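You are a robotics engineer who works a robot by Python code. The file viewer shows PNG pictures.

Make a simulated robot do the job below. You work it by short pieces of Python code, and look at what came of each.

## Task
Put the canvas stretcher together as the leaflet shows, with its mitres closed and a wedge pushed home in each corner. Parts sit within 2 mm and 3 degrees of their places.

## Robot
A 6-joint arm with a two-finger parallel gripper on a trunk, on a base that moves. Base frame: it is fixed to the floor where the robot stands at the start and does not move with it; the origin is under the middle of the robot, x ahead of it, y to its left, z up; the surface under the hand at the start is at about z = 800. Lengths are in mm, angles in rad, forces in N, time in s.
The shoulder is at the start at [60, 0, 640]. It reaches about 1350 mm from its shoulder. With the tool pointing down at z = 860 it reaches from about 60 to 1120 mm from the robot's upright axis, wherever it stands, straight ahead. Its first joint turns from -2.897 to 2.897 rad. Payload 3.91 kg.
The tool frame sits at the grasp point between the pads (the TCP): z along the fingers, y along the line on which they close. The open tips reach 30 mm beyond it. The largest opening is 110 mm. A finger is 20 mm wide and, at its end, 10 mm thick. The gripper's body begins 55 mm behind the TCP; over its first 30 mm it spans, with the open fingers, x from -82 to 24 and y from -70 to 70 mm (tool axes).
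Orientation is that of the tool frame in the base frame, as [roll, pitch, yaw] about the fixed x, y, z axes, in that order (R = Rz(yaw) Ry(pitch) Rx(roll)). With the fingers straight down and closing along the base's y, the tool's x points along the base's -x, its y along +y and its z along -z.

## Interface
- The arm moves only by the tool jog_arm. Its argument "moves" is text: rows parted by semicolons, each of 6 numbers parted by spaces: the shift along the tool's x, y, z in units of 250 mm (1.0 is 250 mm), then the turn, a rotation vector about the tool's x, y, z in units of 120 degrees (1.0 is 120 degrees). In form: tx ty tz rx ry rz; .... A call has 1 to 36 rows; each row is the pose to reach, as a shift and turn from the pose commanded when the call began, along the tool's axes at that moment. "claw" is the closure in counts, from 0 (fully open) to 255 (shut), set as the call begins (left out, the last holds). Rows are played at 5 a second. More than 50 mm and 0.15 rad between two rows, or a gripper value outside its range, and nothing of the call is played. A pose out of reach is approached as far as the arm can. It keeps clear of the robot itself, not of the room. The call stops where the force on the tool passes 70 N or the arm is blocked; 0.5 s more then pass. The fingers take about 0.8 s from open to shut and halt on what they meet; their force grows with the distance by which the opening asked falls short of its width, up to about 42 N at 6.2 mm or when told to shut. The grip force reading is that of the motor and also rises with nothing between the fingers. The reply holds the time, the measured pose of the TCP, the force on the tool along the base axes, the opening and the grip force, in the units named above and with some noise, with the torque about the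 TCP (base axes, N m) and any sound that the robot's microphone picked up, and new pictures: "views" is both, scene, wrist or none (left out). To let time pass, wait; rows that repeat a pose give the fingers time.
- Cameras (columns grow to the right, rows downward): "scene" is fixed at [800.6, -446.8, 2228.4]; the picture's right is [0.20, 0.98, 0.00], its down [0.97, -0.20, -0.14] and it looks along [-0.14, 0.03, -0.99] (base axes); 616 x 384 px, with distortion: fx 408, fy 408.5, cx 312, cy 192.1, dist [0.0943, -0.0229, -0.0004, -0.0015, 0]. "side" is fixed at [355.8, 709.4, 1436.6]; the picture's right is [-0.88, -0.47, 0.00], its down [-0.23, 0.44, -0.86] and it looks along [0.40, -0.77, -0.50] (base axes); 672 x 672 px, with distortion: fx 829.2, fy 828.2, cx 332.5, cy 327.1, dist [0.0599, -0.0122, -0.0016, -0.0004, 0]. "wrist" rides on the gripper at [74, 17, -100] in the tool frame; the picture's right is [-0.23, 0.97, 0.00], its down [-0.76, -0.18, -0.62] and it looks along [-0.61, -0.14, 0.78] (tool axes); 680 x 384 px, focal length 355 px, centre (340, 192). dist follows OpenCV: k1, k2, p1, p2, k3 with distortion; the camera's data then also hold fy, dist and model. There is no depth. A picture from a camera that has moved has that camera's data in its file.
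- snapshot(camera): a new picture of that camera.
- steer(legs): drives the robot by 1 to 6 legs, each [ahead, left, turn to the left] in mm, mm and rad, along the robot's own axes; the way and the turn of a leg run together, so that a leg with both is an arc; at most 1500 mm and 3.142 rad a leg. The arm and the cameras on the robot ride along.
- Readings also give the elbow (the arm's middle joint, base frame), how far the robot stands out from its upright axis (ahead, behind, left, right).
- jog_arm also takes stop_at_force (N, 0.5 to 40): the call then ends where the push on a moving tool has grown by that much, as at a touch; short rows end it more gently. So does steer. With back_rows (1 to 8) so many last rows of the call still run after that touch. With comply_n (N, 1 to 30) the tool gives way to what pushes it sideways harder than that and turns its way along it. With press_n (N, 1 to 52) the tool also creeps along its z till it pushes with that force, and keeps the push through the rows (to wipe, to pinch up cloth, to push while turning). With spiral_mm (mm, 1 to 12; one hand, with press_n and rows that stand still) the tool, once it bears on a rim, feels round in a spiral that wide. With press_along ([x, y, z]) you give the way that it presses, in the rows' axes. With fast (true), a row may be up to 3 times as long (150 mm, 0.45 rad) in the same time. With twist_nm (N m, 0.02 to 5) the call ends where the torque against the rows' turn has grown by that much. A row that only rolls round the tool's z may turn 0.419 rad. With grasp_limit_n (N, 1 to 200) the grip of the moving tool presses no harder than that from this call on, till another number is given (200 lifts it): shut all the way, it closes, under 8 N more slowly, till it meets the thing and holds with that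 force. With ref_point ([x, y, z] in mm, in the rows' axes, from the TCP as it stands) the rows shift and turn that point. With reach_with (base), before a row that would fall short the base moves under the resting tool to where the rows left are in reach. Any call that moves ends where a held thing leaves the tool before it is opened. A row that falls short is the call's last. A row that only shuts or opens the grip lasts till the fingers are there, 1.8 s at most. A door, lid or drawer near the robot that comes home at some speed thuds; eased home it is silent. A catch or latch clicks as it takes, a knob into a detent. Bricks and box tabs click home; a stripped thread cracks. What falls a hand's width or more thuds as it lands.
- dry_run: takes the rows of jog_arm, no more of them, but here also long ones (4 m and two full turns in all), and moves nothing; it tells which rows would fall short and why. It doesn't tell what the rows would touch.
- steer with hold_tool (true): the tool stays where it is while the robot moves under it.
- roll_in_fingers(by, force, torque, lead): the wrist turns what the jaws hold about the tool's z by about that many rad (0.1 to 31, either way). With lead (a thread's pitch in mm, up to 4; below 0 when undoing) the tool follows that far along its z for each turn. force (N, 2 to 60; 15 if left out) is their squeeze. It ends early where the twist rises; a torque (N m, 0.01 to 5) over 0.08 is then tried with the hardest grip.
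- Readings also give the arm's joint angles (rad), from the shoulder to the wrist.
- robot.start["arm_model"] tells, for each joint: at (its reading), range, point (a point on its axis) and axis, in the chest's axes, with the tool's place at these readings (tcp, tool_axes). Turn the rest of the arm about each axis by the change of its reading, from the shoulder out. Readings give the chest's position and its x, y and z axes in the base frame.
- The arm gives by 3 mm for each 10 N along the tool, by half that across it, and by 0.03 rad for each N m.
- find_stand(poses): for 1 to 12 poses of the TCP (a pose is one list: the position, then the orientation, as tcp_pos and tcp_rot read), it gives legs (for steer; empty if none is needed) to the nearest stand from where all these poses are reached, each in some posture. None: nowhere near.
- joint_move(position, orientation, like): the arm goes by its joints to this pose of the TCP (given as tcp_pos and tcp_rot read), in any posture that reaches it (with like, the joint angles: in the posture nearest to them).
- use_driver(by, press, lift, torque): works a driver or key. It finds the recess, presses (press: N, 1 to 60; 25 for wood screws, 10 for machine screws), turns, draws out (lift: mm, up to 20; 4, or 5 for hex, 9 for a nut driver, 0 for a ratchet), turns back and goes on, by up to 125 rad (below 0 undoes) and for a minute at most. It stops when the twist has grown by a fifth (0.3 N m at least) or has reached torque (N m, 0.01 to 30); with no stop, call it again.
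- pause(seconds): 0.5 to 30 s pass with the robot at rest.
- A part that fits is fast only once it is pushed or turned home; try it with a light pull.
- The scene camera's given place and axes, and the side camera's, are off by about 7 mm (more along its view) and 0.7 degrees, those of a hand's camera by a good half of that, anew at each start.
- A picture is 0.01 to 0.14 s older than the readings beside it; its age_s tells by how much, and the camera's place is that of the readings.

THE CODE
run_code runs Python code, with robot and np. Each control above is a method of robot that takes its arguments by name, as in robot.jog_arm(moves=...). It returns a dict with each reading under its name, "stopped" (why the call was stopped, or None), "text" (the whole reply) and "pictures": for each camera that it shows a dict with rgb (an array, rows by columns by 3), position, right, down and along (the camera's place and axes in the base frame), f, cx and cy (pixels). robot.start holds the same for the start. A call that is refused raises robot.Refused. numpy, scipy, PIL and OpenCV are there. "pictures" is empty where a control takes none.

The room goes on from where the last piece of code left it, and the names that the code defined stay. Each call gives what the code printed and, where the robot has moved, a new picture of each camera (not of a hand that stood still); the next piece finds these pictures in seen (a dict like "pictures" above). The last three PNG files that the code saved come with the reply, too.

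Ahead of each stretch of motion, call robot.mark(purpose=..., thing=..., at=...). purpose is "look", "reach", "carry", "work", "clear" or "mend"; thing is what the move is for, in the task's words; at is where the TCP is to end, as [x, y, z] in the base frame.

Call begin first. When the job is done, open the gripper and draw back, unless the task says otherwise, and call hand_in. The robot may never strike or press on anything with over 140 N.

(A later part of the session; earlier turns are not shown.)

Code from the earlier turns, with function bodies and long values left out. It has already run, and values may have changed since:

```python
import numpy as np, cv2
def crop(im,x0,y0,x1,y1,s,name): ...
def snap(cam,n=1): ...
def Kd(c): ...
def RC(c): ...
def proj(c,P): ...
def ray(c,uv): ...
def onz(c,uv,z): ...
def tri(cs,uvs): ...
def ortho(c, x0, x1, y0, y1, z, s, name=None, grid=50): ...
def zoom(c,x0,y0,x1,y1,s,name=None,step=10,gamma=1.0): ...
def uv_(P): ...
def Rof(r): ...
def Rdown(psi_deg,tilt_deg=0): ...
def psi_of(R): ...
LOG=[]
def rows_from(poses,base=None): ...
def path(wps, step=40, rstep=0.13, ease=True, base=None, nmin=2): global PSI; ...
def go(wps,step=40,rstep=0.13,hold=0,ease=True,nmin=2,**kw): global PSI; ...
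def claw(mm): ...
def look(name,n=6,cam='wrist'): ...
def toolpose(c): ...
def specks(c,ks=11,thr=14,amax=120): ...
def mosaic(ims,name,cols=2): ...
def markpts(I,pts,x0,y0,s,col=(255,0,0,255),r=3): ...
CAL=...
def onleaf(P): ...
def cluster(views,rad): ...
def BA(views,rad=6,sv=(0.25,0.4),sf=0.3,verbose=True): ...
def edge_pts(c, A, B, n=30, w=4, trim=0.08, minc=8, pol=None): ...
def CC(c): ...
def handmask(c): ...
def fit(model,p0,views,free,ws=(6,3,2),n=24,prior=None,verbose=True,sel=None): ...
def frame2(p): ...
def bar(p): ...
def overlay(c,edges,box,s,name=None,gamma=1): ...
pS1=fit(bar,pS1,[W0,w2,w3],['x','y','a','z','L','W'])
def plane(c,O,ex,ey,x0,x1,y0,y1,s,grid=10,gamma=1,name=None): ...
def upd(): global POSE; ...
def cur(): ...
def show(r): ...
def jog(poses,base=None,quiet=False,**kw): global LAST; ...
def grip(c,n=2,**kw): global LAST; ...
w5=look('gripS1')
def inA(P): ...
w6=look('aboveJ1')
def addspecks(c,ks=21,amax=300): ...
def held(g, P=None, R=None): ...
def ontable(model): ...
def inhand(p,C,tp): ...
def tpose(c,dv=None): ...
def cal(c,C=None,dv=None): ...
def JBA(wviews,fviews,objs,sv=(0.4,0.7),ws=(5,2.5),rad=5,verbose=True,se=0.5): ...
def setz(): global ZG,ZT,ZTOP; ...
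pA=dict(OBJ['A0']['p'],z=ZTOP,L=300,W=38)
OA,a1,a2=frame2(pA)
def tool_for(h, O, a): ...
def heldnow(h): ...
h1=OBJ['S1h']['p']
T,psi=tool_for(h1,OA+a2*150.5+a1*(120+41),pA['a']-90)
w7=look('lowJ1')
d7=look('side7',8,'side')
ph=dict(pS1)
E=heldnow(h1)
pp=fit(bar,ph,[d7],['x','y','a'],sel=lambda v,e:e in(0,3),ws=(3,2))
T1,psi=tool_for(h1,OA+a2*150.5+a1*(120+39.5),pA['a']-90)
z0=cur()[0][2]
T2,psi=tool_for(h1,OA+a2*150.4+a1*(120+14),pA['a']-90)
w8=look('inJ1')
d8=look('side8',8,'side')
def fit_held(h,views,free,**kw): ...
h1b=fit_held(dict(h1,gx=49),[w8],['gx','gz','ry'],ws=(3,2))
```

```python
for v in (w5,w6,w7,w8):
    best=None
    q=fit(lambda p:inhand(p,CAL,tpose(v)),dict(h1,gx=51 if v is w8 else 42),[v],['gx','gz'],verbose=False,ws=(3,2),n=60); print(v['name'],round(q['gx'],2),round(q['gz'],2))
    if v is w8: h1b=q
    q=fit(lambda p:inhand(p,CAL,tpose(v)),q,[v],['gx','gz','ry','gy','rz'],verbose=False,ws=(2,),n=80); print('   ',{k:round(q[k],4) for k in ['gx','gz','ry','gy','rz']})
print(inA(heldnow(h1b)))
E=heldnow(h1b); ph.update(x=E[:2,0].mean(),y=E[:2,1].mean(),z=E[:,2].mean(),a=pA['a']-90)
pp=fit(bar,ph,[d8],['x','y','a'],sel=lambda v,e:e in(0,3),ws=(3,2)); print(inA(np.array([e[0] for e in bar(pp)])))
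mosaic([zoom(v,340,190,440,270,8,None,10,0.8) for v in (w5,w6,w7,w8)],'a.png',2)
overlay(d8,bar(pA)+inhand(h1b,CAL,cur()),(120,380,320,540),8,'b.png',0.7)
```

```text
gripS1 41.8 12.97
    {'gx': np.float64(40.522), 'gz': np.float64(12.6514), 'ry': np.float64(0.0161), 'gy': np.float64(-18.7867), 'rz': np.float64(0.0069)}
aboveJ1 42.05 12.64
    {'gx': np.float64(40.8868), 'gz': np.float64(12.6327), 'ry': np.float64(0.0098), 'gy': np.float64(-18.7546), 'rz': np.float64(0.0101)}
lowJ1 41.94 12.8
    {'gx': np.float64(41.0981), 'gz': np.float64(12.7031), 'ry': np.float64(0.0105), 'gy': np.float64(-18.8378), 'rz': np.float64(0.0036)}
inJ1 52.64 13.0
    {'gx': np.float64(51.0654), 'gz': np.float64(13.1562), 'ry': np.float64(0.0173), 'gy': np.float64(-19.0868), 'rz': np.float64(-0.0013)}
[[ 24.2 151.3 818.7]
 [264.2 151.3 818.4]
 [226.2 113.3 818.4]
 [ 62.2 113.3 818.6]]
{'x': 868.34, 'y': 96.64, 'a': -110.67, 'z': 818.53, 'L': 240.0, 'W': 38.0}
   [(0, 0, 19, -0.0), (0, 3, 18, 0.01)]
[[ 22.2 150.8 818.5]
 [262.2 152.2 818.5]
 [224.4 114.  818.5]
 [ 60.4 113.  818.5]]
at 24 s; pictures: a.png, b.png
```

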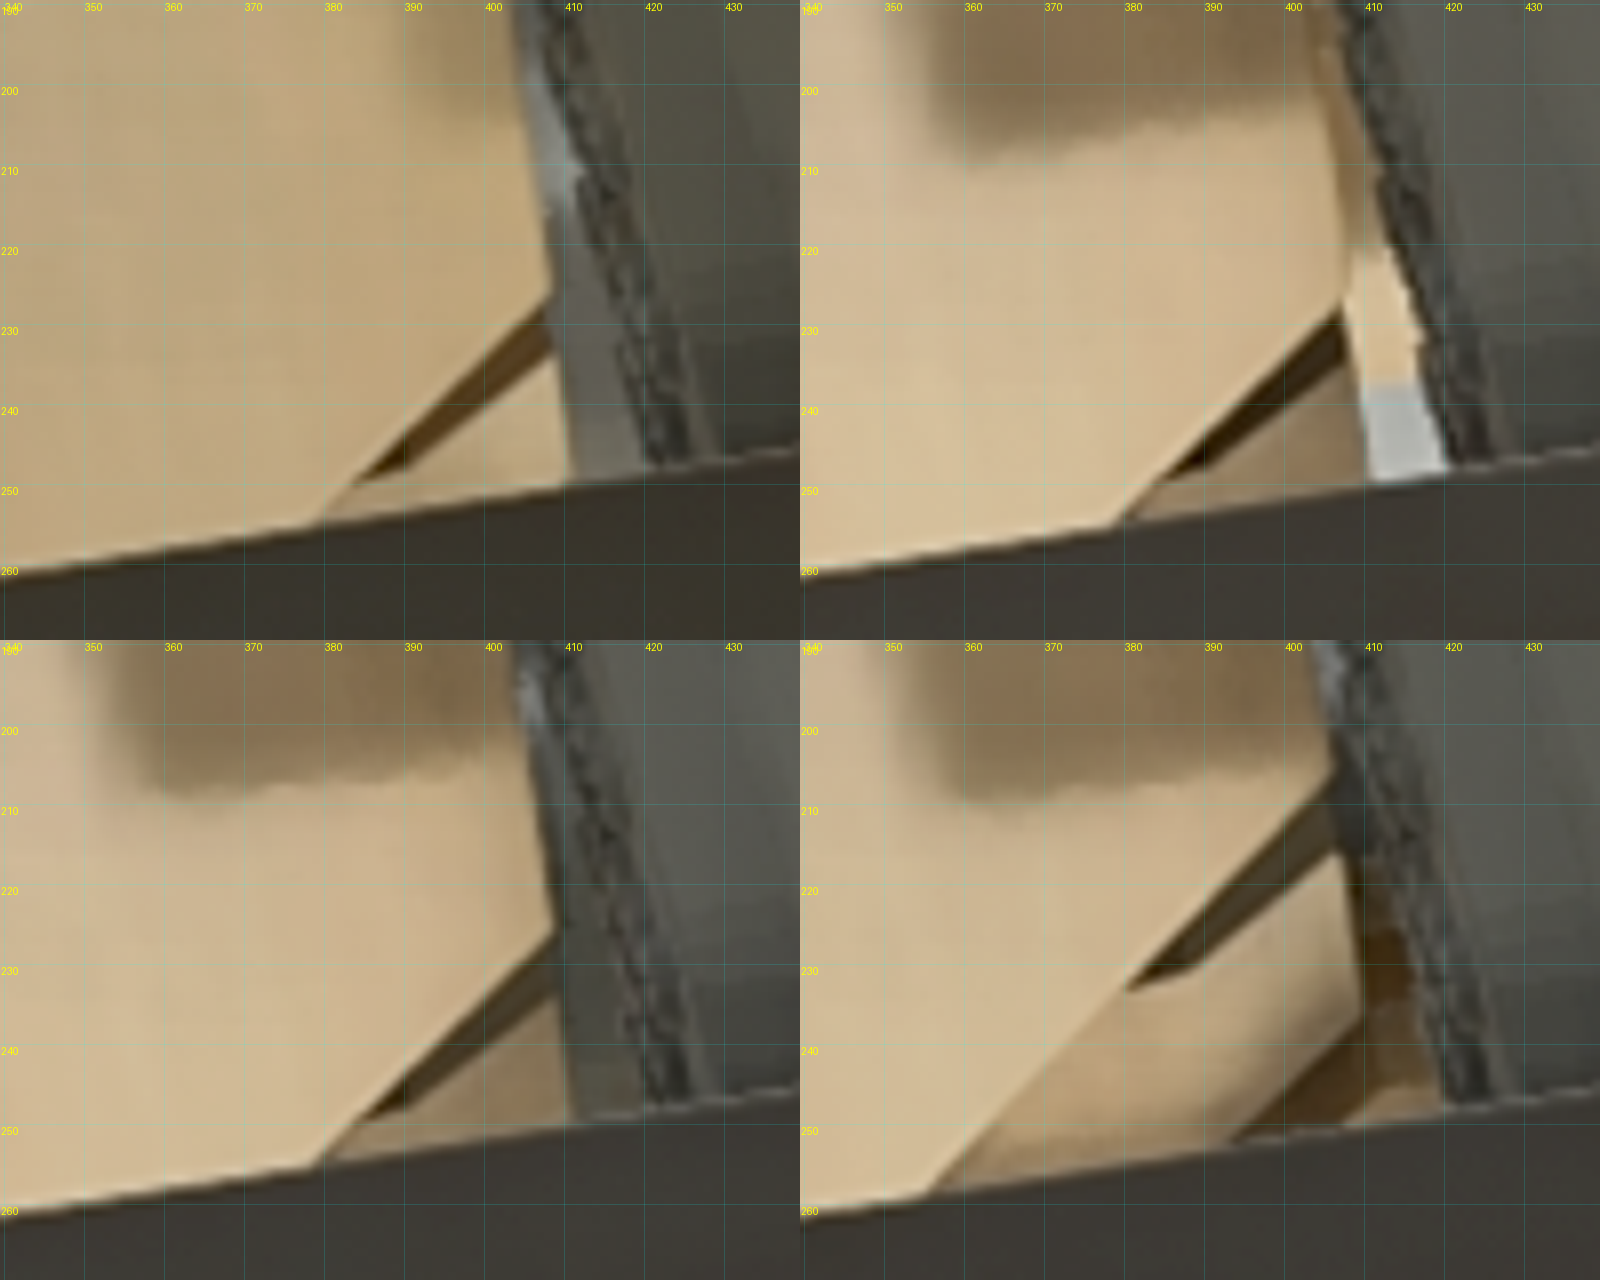

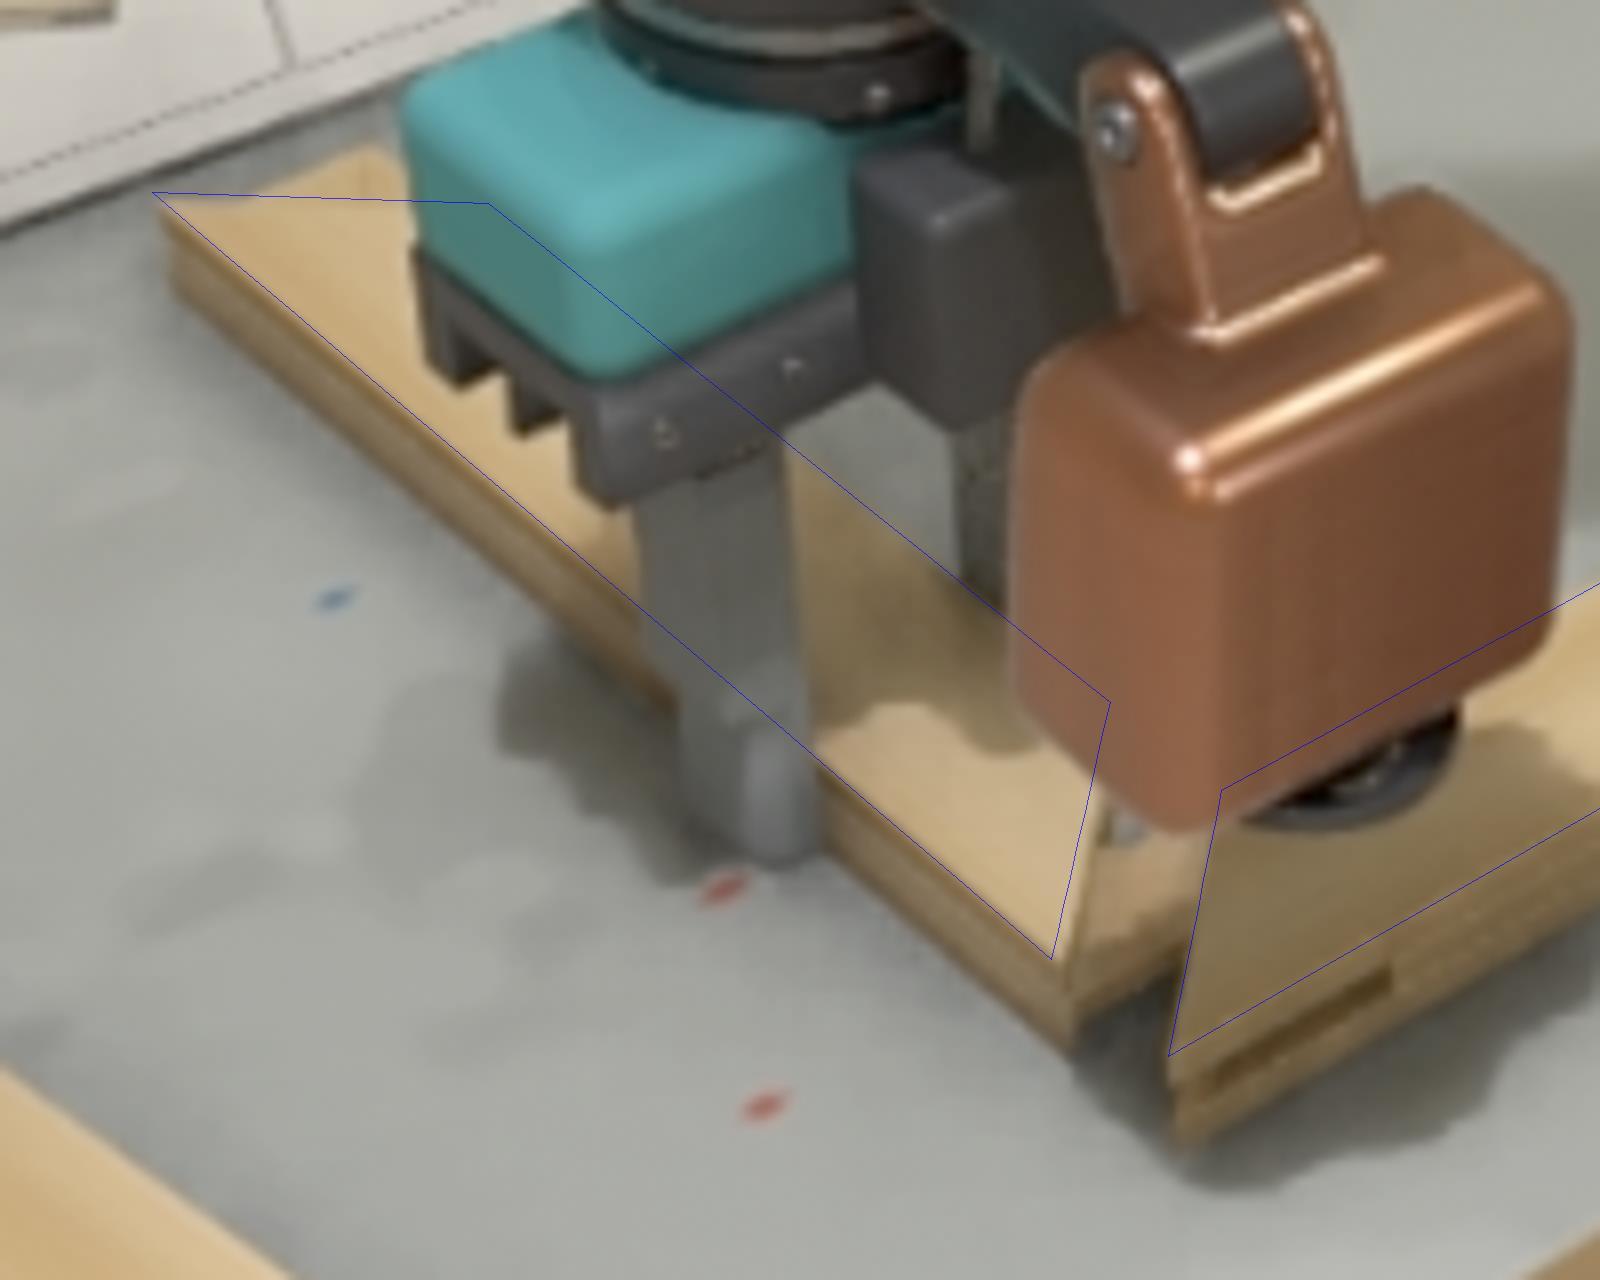

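```python
h1b=dict(h1,gx=52.2,gz=13.0,rz=0.002)
z0=cur()[0][2]
T2,psi=tool_for(h1b,OA+a2*150.2+a1*(120+8),pA['a']-90); T2[2]=z0-0.8
go([(T2,psi)],step=4,hold=2,stop_at_force=4)
w9=look('inJ1b'); d9=look('side9',8,'side'); d9['w']=w9
h1c=fit_held(h1b,[w9],['gx','gz'],ws=(6,3,2),n=60)
print(inA(heldnow(h1c)))
pa=fit(bar,pA,[d9],['x','y','a'],ws=(4,2))
mosaic([overlay(d9,bar(pA)+inhand(h1c,CAL,cur()),(180,380,480,540),5,None,0.7),overlay(w9,bar(pA)+inhand(h1c,CAL,cur()),(280,150,680,290),4,None,0.8)],'a.png',1)
```

```text
t 25.2 P [798.4  99.7 830.7] uv [716.2 366.8] psi 159.15 z-axis [-0.0008, 0.0002] F [-0.3, -0.9, 2.5] T [0.12, 0.26, -0.03] op 37.6 gf 42.4 stop None
   > mean force: [0.83, 0.17, 0.24]
   aim-got [0.7 1.8 0.1] [-0.2 -0.8 -0.7]
{'gx': 52.9217, 'gy': -18.8288, 'gz': 12.8424, 'ry': 0.0, 'rz': 0.002}
[[  8.7 148.2 817.9]
 [248.7 148.4 817.7]
 [210.7 110.4 817.7]
 [ 46.7 110.2 817.8]]
{'x': 683.03, 'y': 2.24, 'a': -23.61, 'z': 817.1, 'L': 300.0, 'W': 38.0}
   [(0, 0, 15, -0.9), (0, 1, 17, -0.16), (0, 2, 11, 1.05), (0, 3, 24, -0.14)]
at 25 s; pictures: scene, wrist, side, a.png
```

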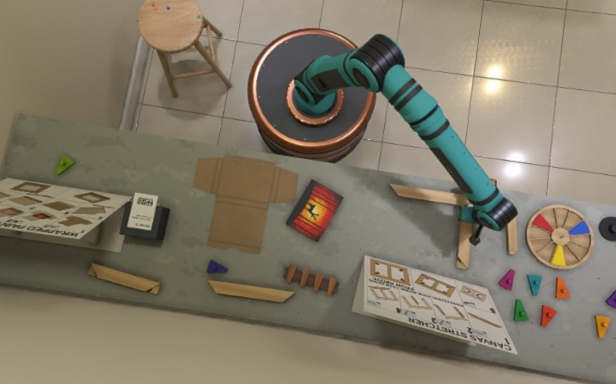

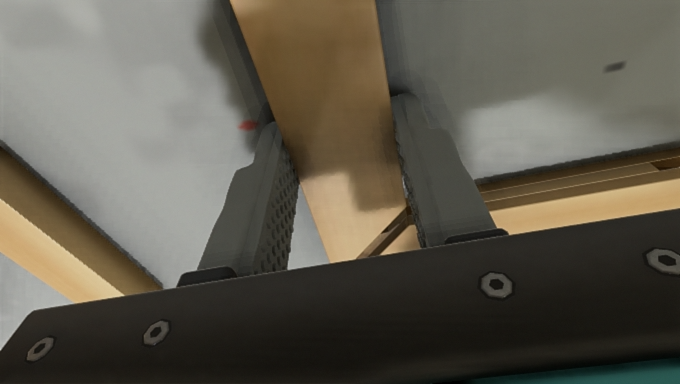

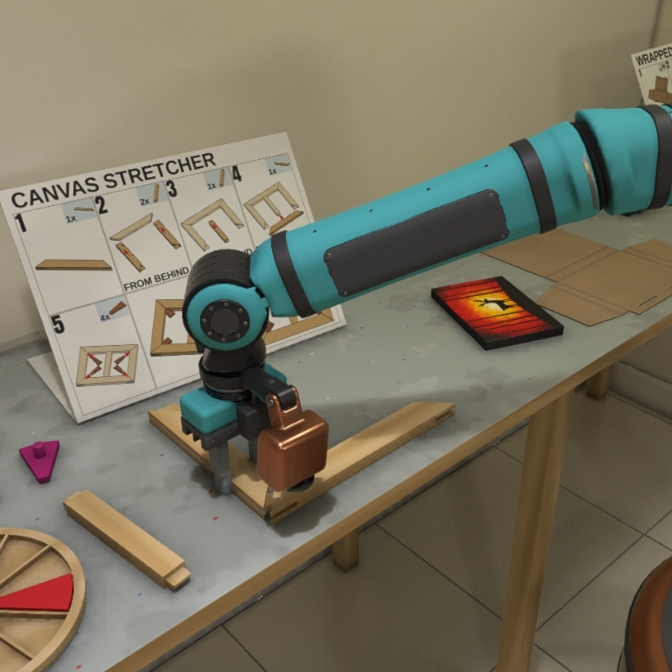

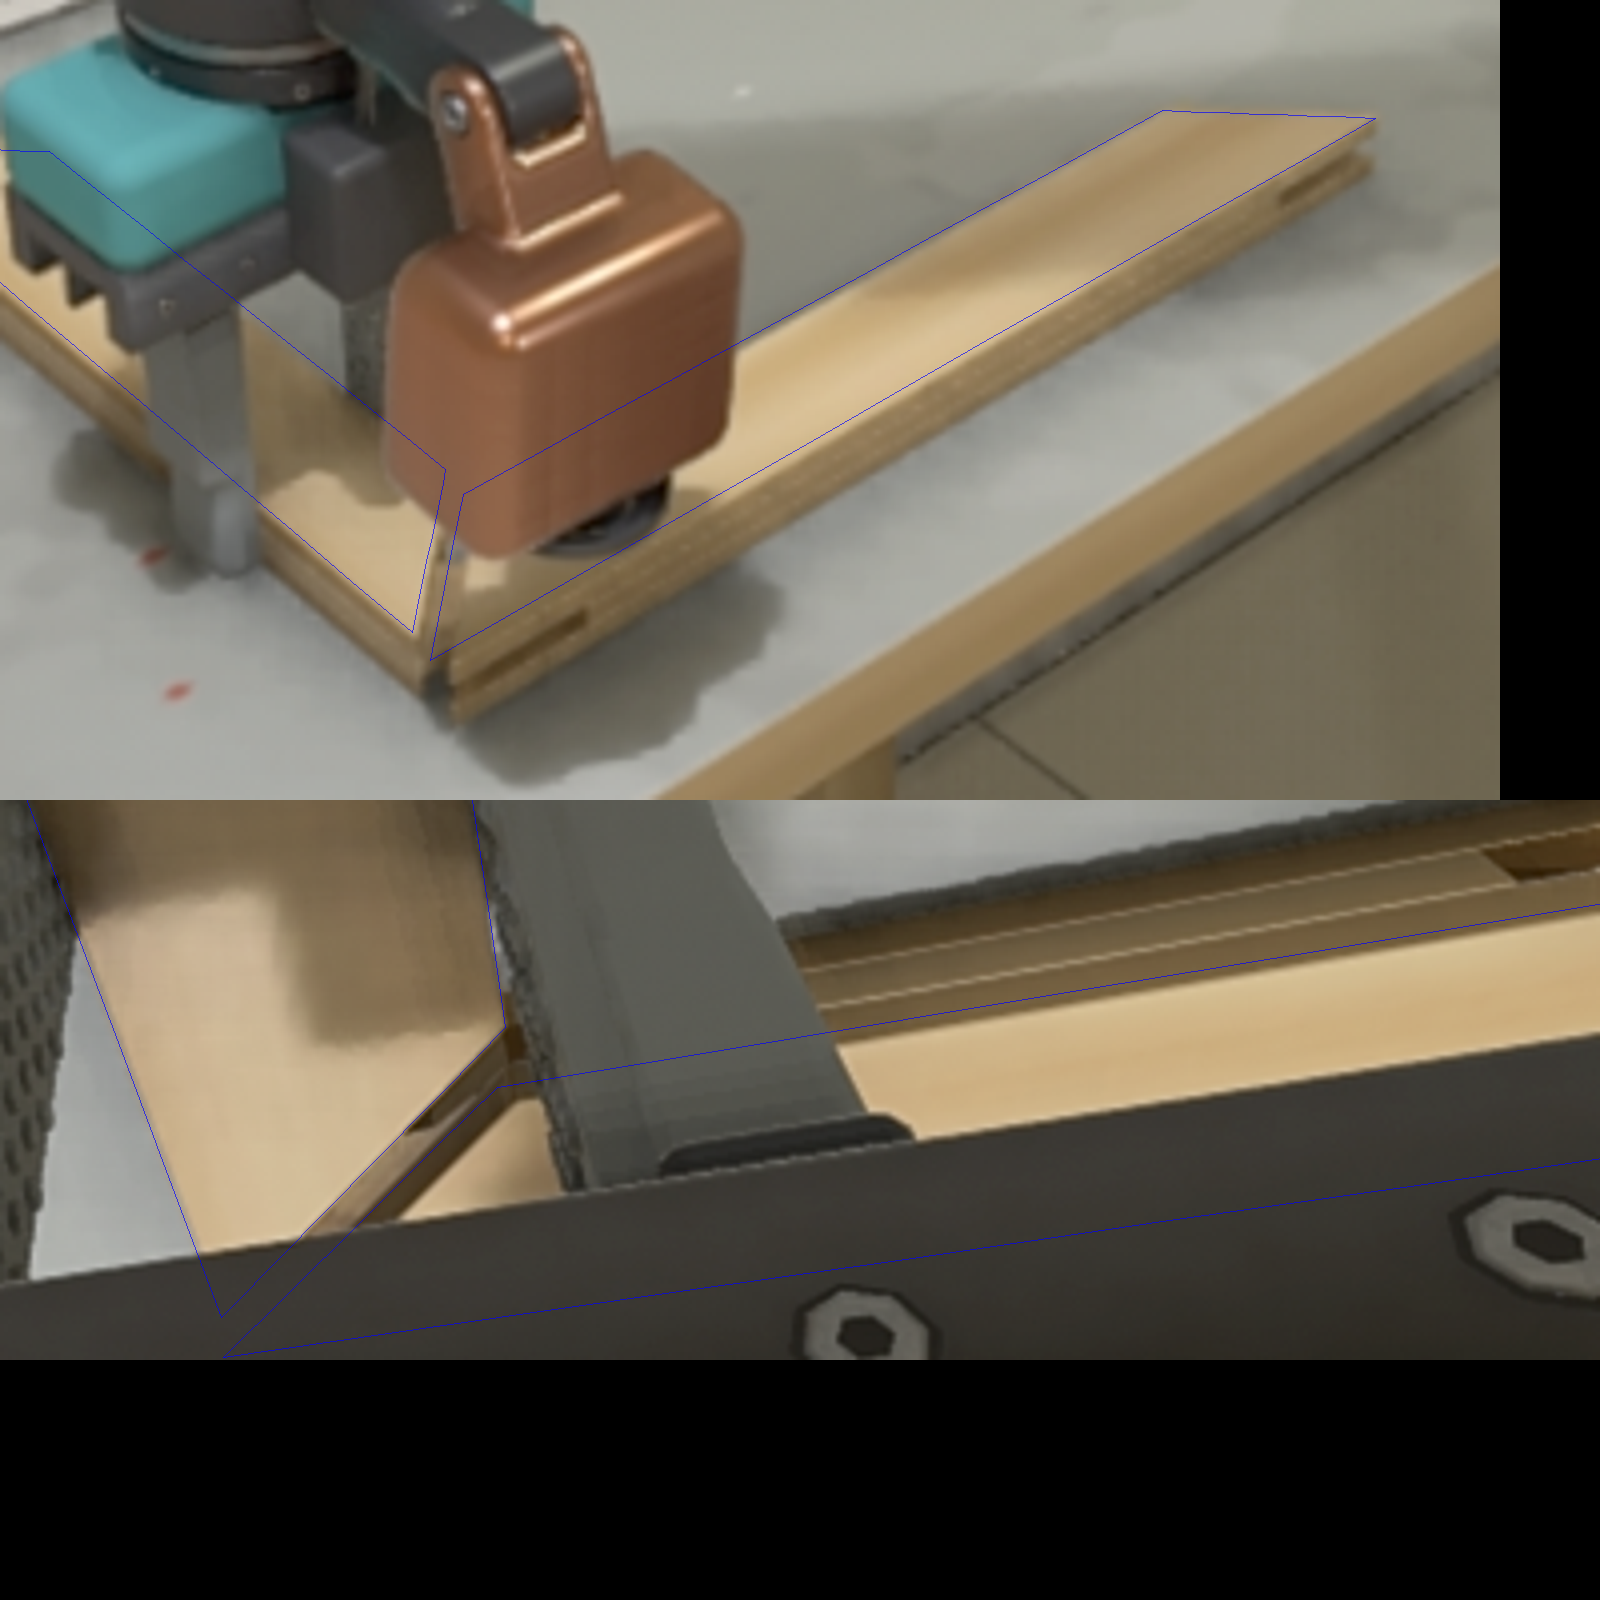

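```python
def move(p,d1=0,d2=0,da=0,about=0):
    O,e1,e2=frame2(p); piv=O+e2*about; q=dict(p,a=p['a']+da); _,f1,f2=frame2(q)
    N=piv+e1*d1+e2*d2-f2*about; q['x'],q['y']=N[:2]; return q
p0=move(pA,0,-2,-0.55,-150)
pa=fit(bar,p0,[d9],['x','y','a'],ws=(2.5,1.5),n=40)
pb=fit(bar,pa,[w9],['x','y','a'],ws=(3,2),n=80)
pc=fit(bar,pa,[w9,d9],['x','y','a'],ws=(3,2),n=80)
def rel(p,pts):
    O,e1,e2=frame2(p); d=pts-O; return np.c_[d@e1,d@e2,d[:,2]]
for p in (pa,pb,pc): print(rel(p,heldnow(h1c)))
mosaic([overlay(d9,bar(pc)+inhand(h1c,CAL,cur()),(180,380,480,540),5,None,0.7),overlay(w9,bar(pc)+inhand(h1c,CAL,cur()),(280,150,680,290),4,None,0.8)],'a.png',1)
```

```text
{'x': 678.54, 'y': 4.93, 'a': -20.19, 'z': 817.1, 'L': 300.0, 'W': 38.0}
   [(0, 0, 34, -0.2), (0, 1, 17, -0.03), (0, 2, 28, -0.17), (0, 3, 39, -0.06)]
{'x': 679.42, 'y': 4.37, 'a': -20.3, 'z': 817.1, 'L': 300.0, 'W': 38.0}
   [(0, 1, 23, 0.01), (0, 2, 26, 0.01)]
{'x': 678.93, 'y': 4.3, 'a': -20.67, 'z': 817.1, 'L': 300.0, 'W': 38.0}
   [(0, 1, 24, -0.14), (0, 2, 26, -0.28), (1, 0, 72, -0.42), (1, 1, 33, 0.65), (1, 2, 56, 0.05), (1, 3, 77, -0.0)]
[[ 12.9 150.2   0.8]
 [252.9 146.9   0.6]
 [214.4 109.5   0.6]
 [ 50.4 111.7   0.7]]
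[[ 11.6 150.4   0.8]
 [251.6 147.6   0.6]
 [213.2 110.1   0.6]
 [ 49.2 112.    0.7]]
[[ 11.1 150.7   0.8]
 [251.1 149.5   0.6]
 [212.9 111.7   0.6]
 [ 48.9 112.5   0.7]]
at 25 s; pictures: a.png
```

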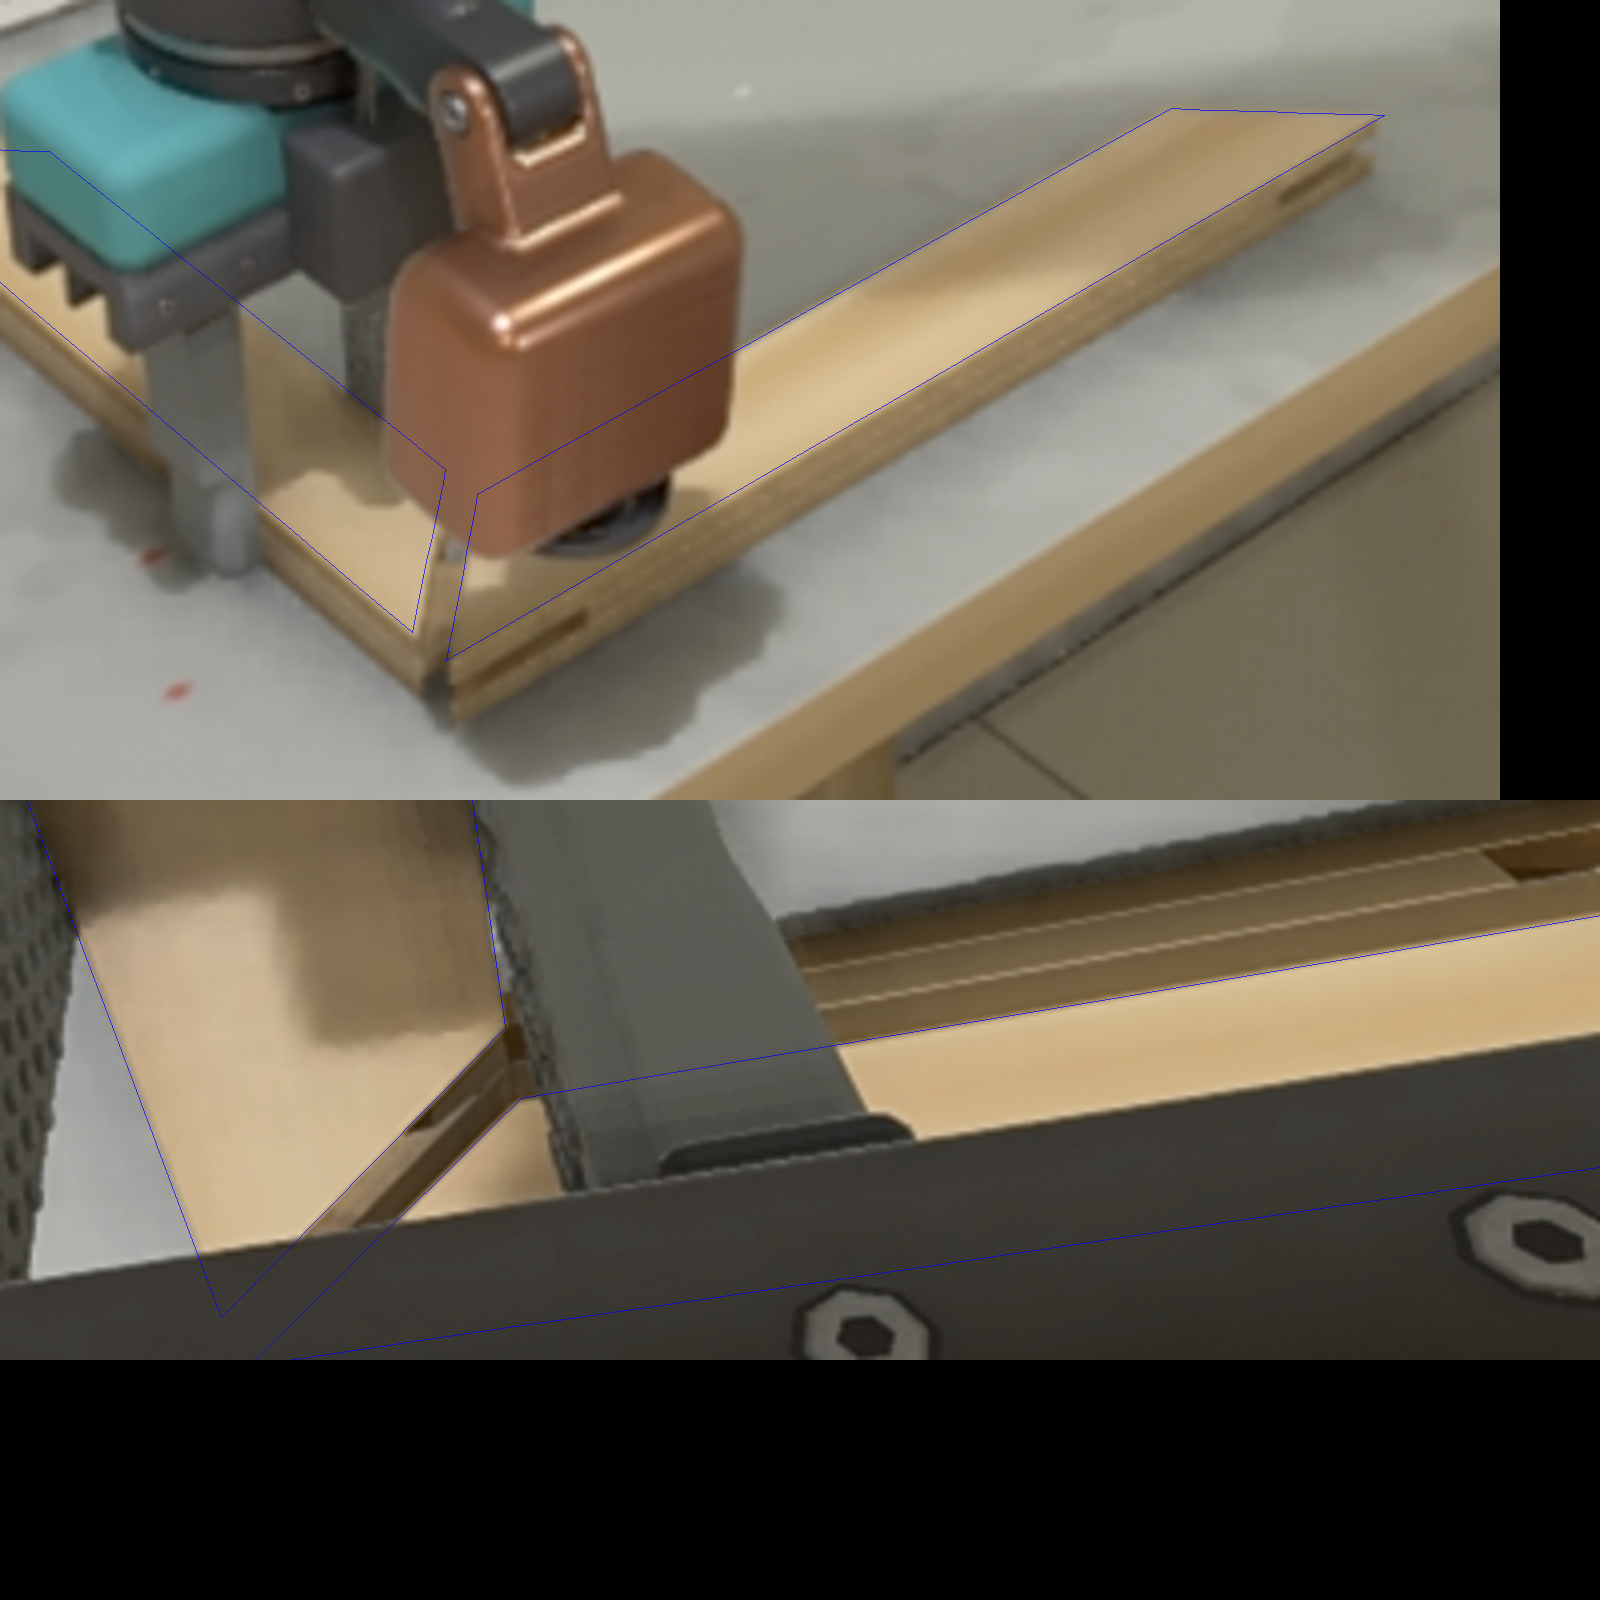

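```python
pA=dict(pb,x=679.2,y=4.5,a=-20.3); OA,a1,a2=frame2(pA)
z0=cur()[0][2]
T2,psi=tool_for(h1c,OA+a2*150.8+a1*(120-0.5),pA['a']-90); T2[2]=z0-0.2
go([(T2,psi)],step=4,hold=2,stop_at_force=6)
w10=look('inJ1c'); d10=look('side10',8,'side'); d10['w']=w10
h1d=fit_held(h1c,[w10],['gx','gz'],ws=(4,3,2),n=60)
pa=fit(bar,pA,[d10],['x','y','a'],ws=(4,2.5,1.5),n=40)
print(rel(pa,heldnow(h1d)))
mosaic([overlay(d10,bar(pa)+inhand(h1d,CAL,cur()),(180,380,480,540),5,None,0.7),zoom(w10,280,130,680,290,4,None,0,0.8)],'a.png',1)
```

```text
t 26.8 P [787.2 105.3 831.5] uv [703.7 368.1] psi 159.75 z-axis [-0.004, 0.0013] F [0.5, -0.2, 1.8] T [0.08, 0.06, 0.0] op 37.6 gf 42.4 stop None
   > mean force: [0.54, -0.13, 1.52]
   aim-got [ 0.3 -0.2 -1. ] [-1.3 -4.   1.2]
{'gx': 51.6383, 'gy': -18.8288, 'gz': 14.8044, 'ry': 0.0, 'rz': 0.002}
{'x': 678.44, 'y': 4.85, 'a': -20.26, 'z': 817.1, 'L': 300.0, 'W': 38.0}
   [(0, 0, 36, -0.23), (0, 1, 23, -0.14), (0, 2, 25, -0.12), (0, 3, 37, -0.12)]
[[ -1.2 150.9  -0.1]
 [238.8 150.5  -1.1]
 [200.7 112.5  -1. ]
 [ 36.7 112.8  -0.3]]
at 27 s; pictures: scene, wrist, side, a.png
```

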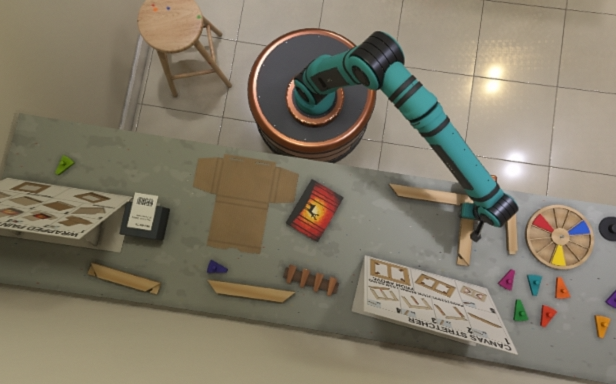

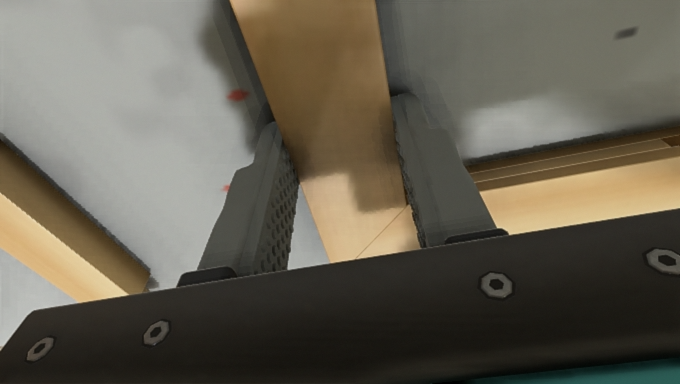

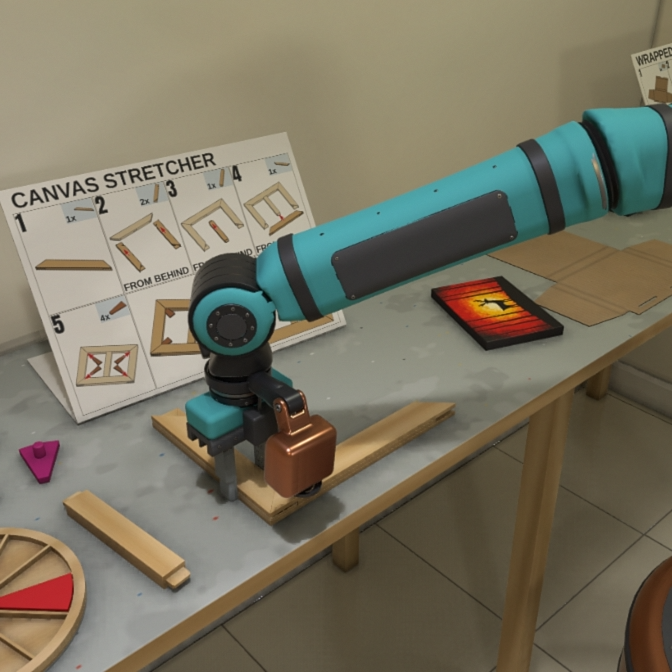

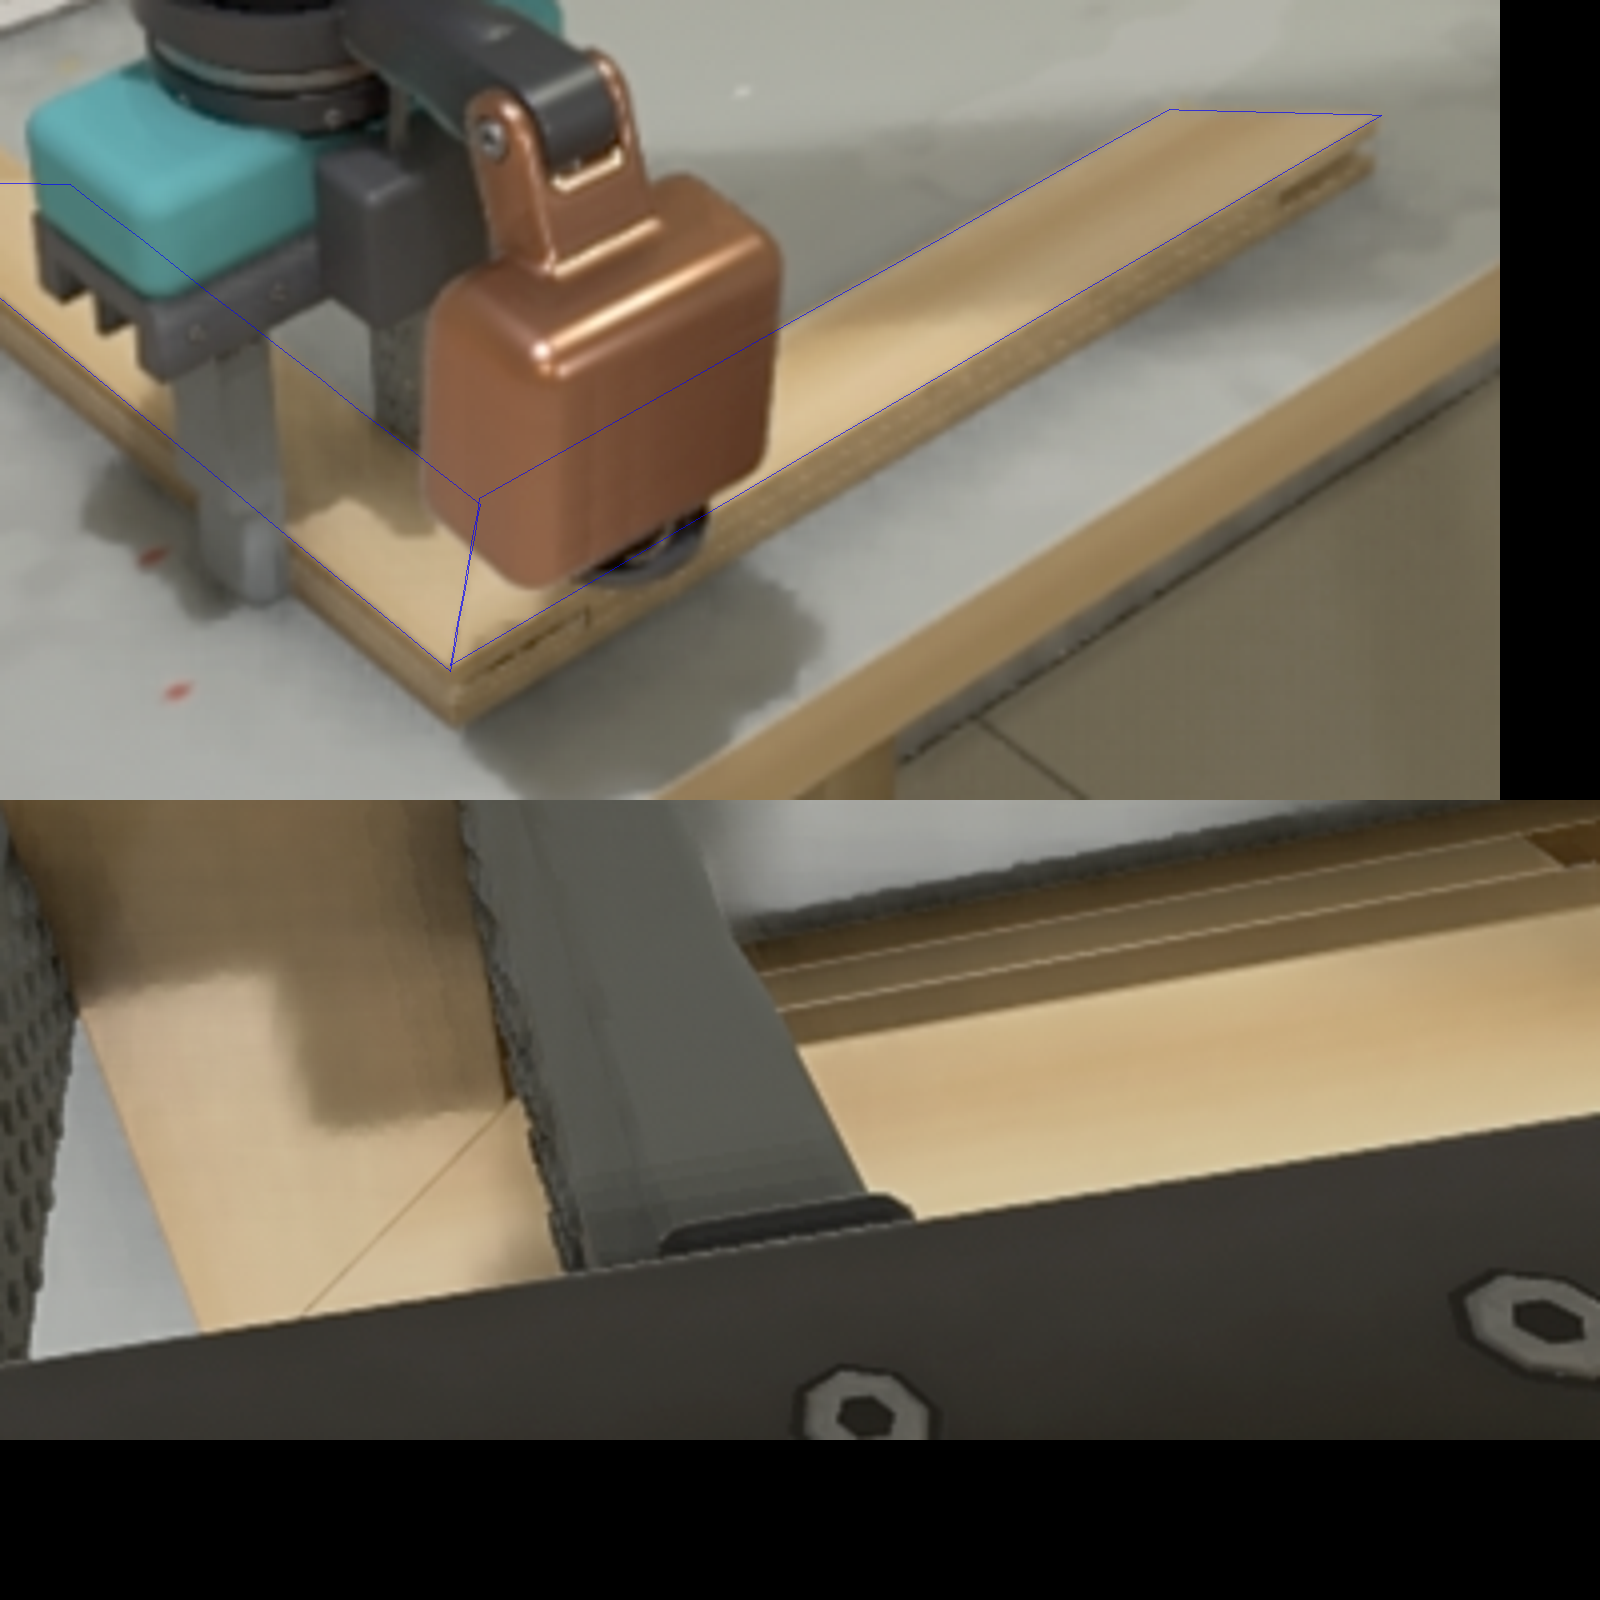

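```python
pA=pa; OA,a1,a2=frame2(pA)
P,R=cur(); psi=psi_of(R)
go([(P+a2*6+[0,0,0.3],psi)],step=3,hold=2,stop_at_force=6)
w11=look('pull1'); d11=look('side11',8,'side'); d11['w']=w11
h1e=fit_held(h1d,[w11],['gx','gz'],ws=(4,3,2),n=60)
pa=fit(bar,move(pA,0,5),[d11],['x','y','a'],ws=(5,2.5,1.5),n=40)
print(rel(pa,heldnow(h1e)))
mosaic([overlay(d11,bar(pa)+inhand(h1e,CAL,cur()),(180,380,480,540),5,None,0.7),zoom(w11,280,130,680,290,4,None,0,0.8)],'a.png',1)
```

```text
t 28.3 P [788.9 111.4 830. ] uv [703.3 374.5] psi 159.72 z-axis [-0.0045, 0.0019] F [0.8, 0.0, 1.9] T [0.03, 0.13, 0.01] op 37.6 gf 41.7 stop None
   > mean force: [-0.05, -0.64, 2.07]
   aim-got [ 0.3 -0.5  1.8] [-1.9 -4.5  0.5]
{'gx': 53.0725, 'gy': -18.8288, 'gz': 12.7522, 'ry': 0.0, 'rz': 0.002}
{'x': 680.49, 'y': 4.47, 'a': -21.58, 'z': 817.1, 'L': 300.0, 'W': 38.0}
   [(0, 0, 31, -0.77), (0, 1, 23, -0.16), (0, 2, 26, 0.67), (0, 3, 37, -0.43)]
[[ -5.9 156.8   0.4]
 [234.1 161.8  -0.7]
 [196.9 123.   -0.5]
 [ 32.9 119.6   0.2]]
at 28 s; pictures: scene, wrist, side, a.png
```

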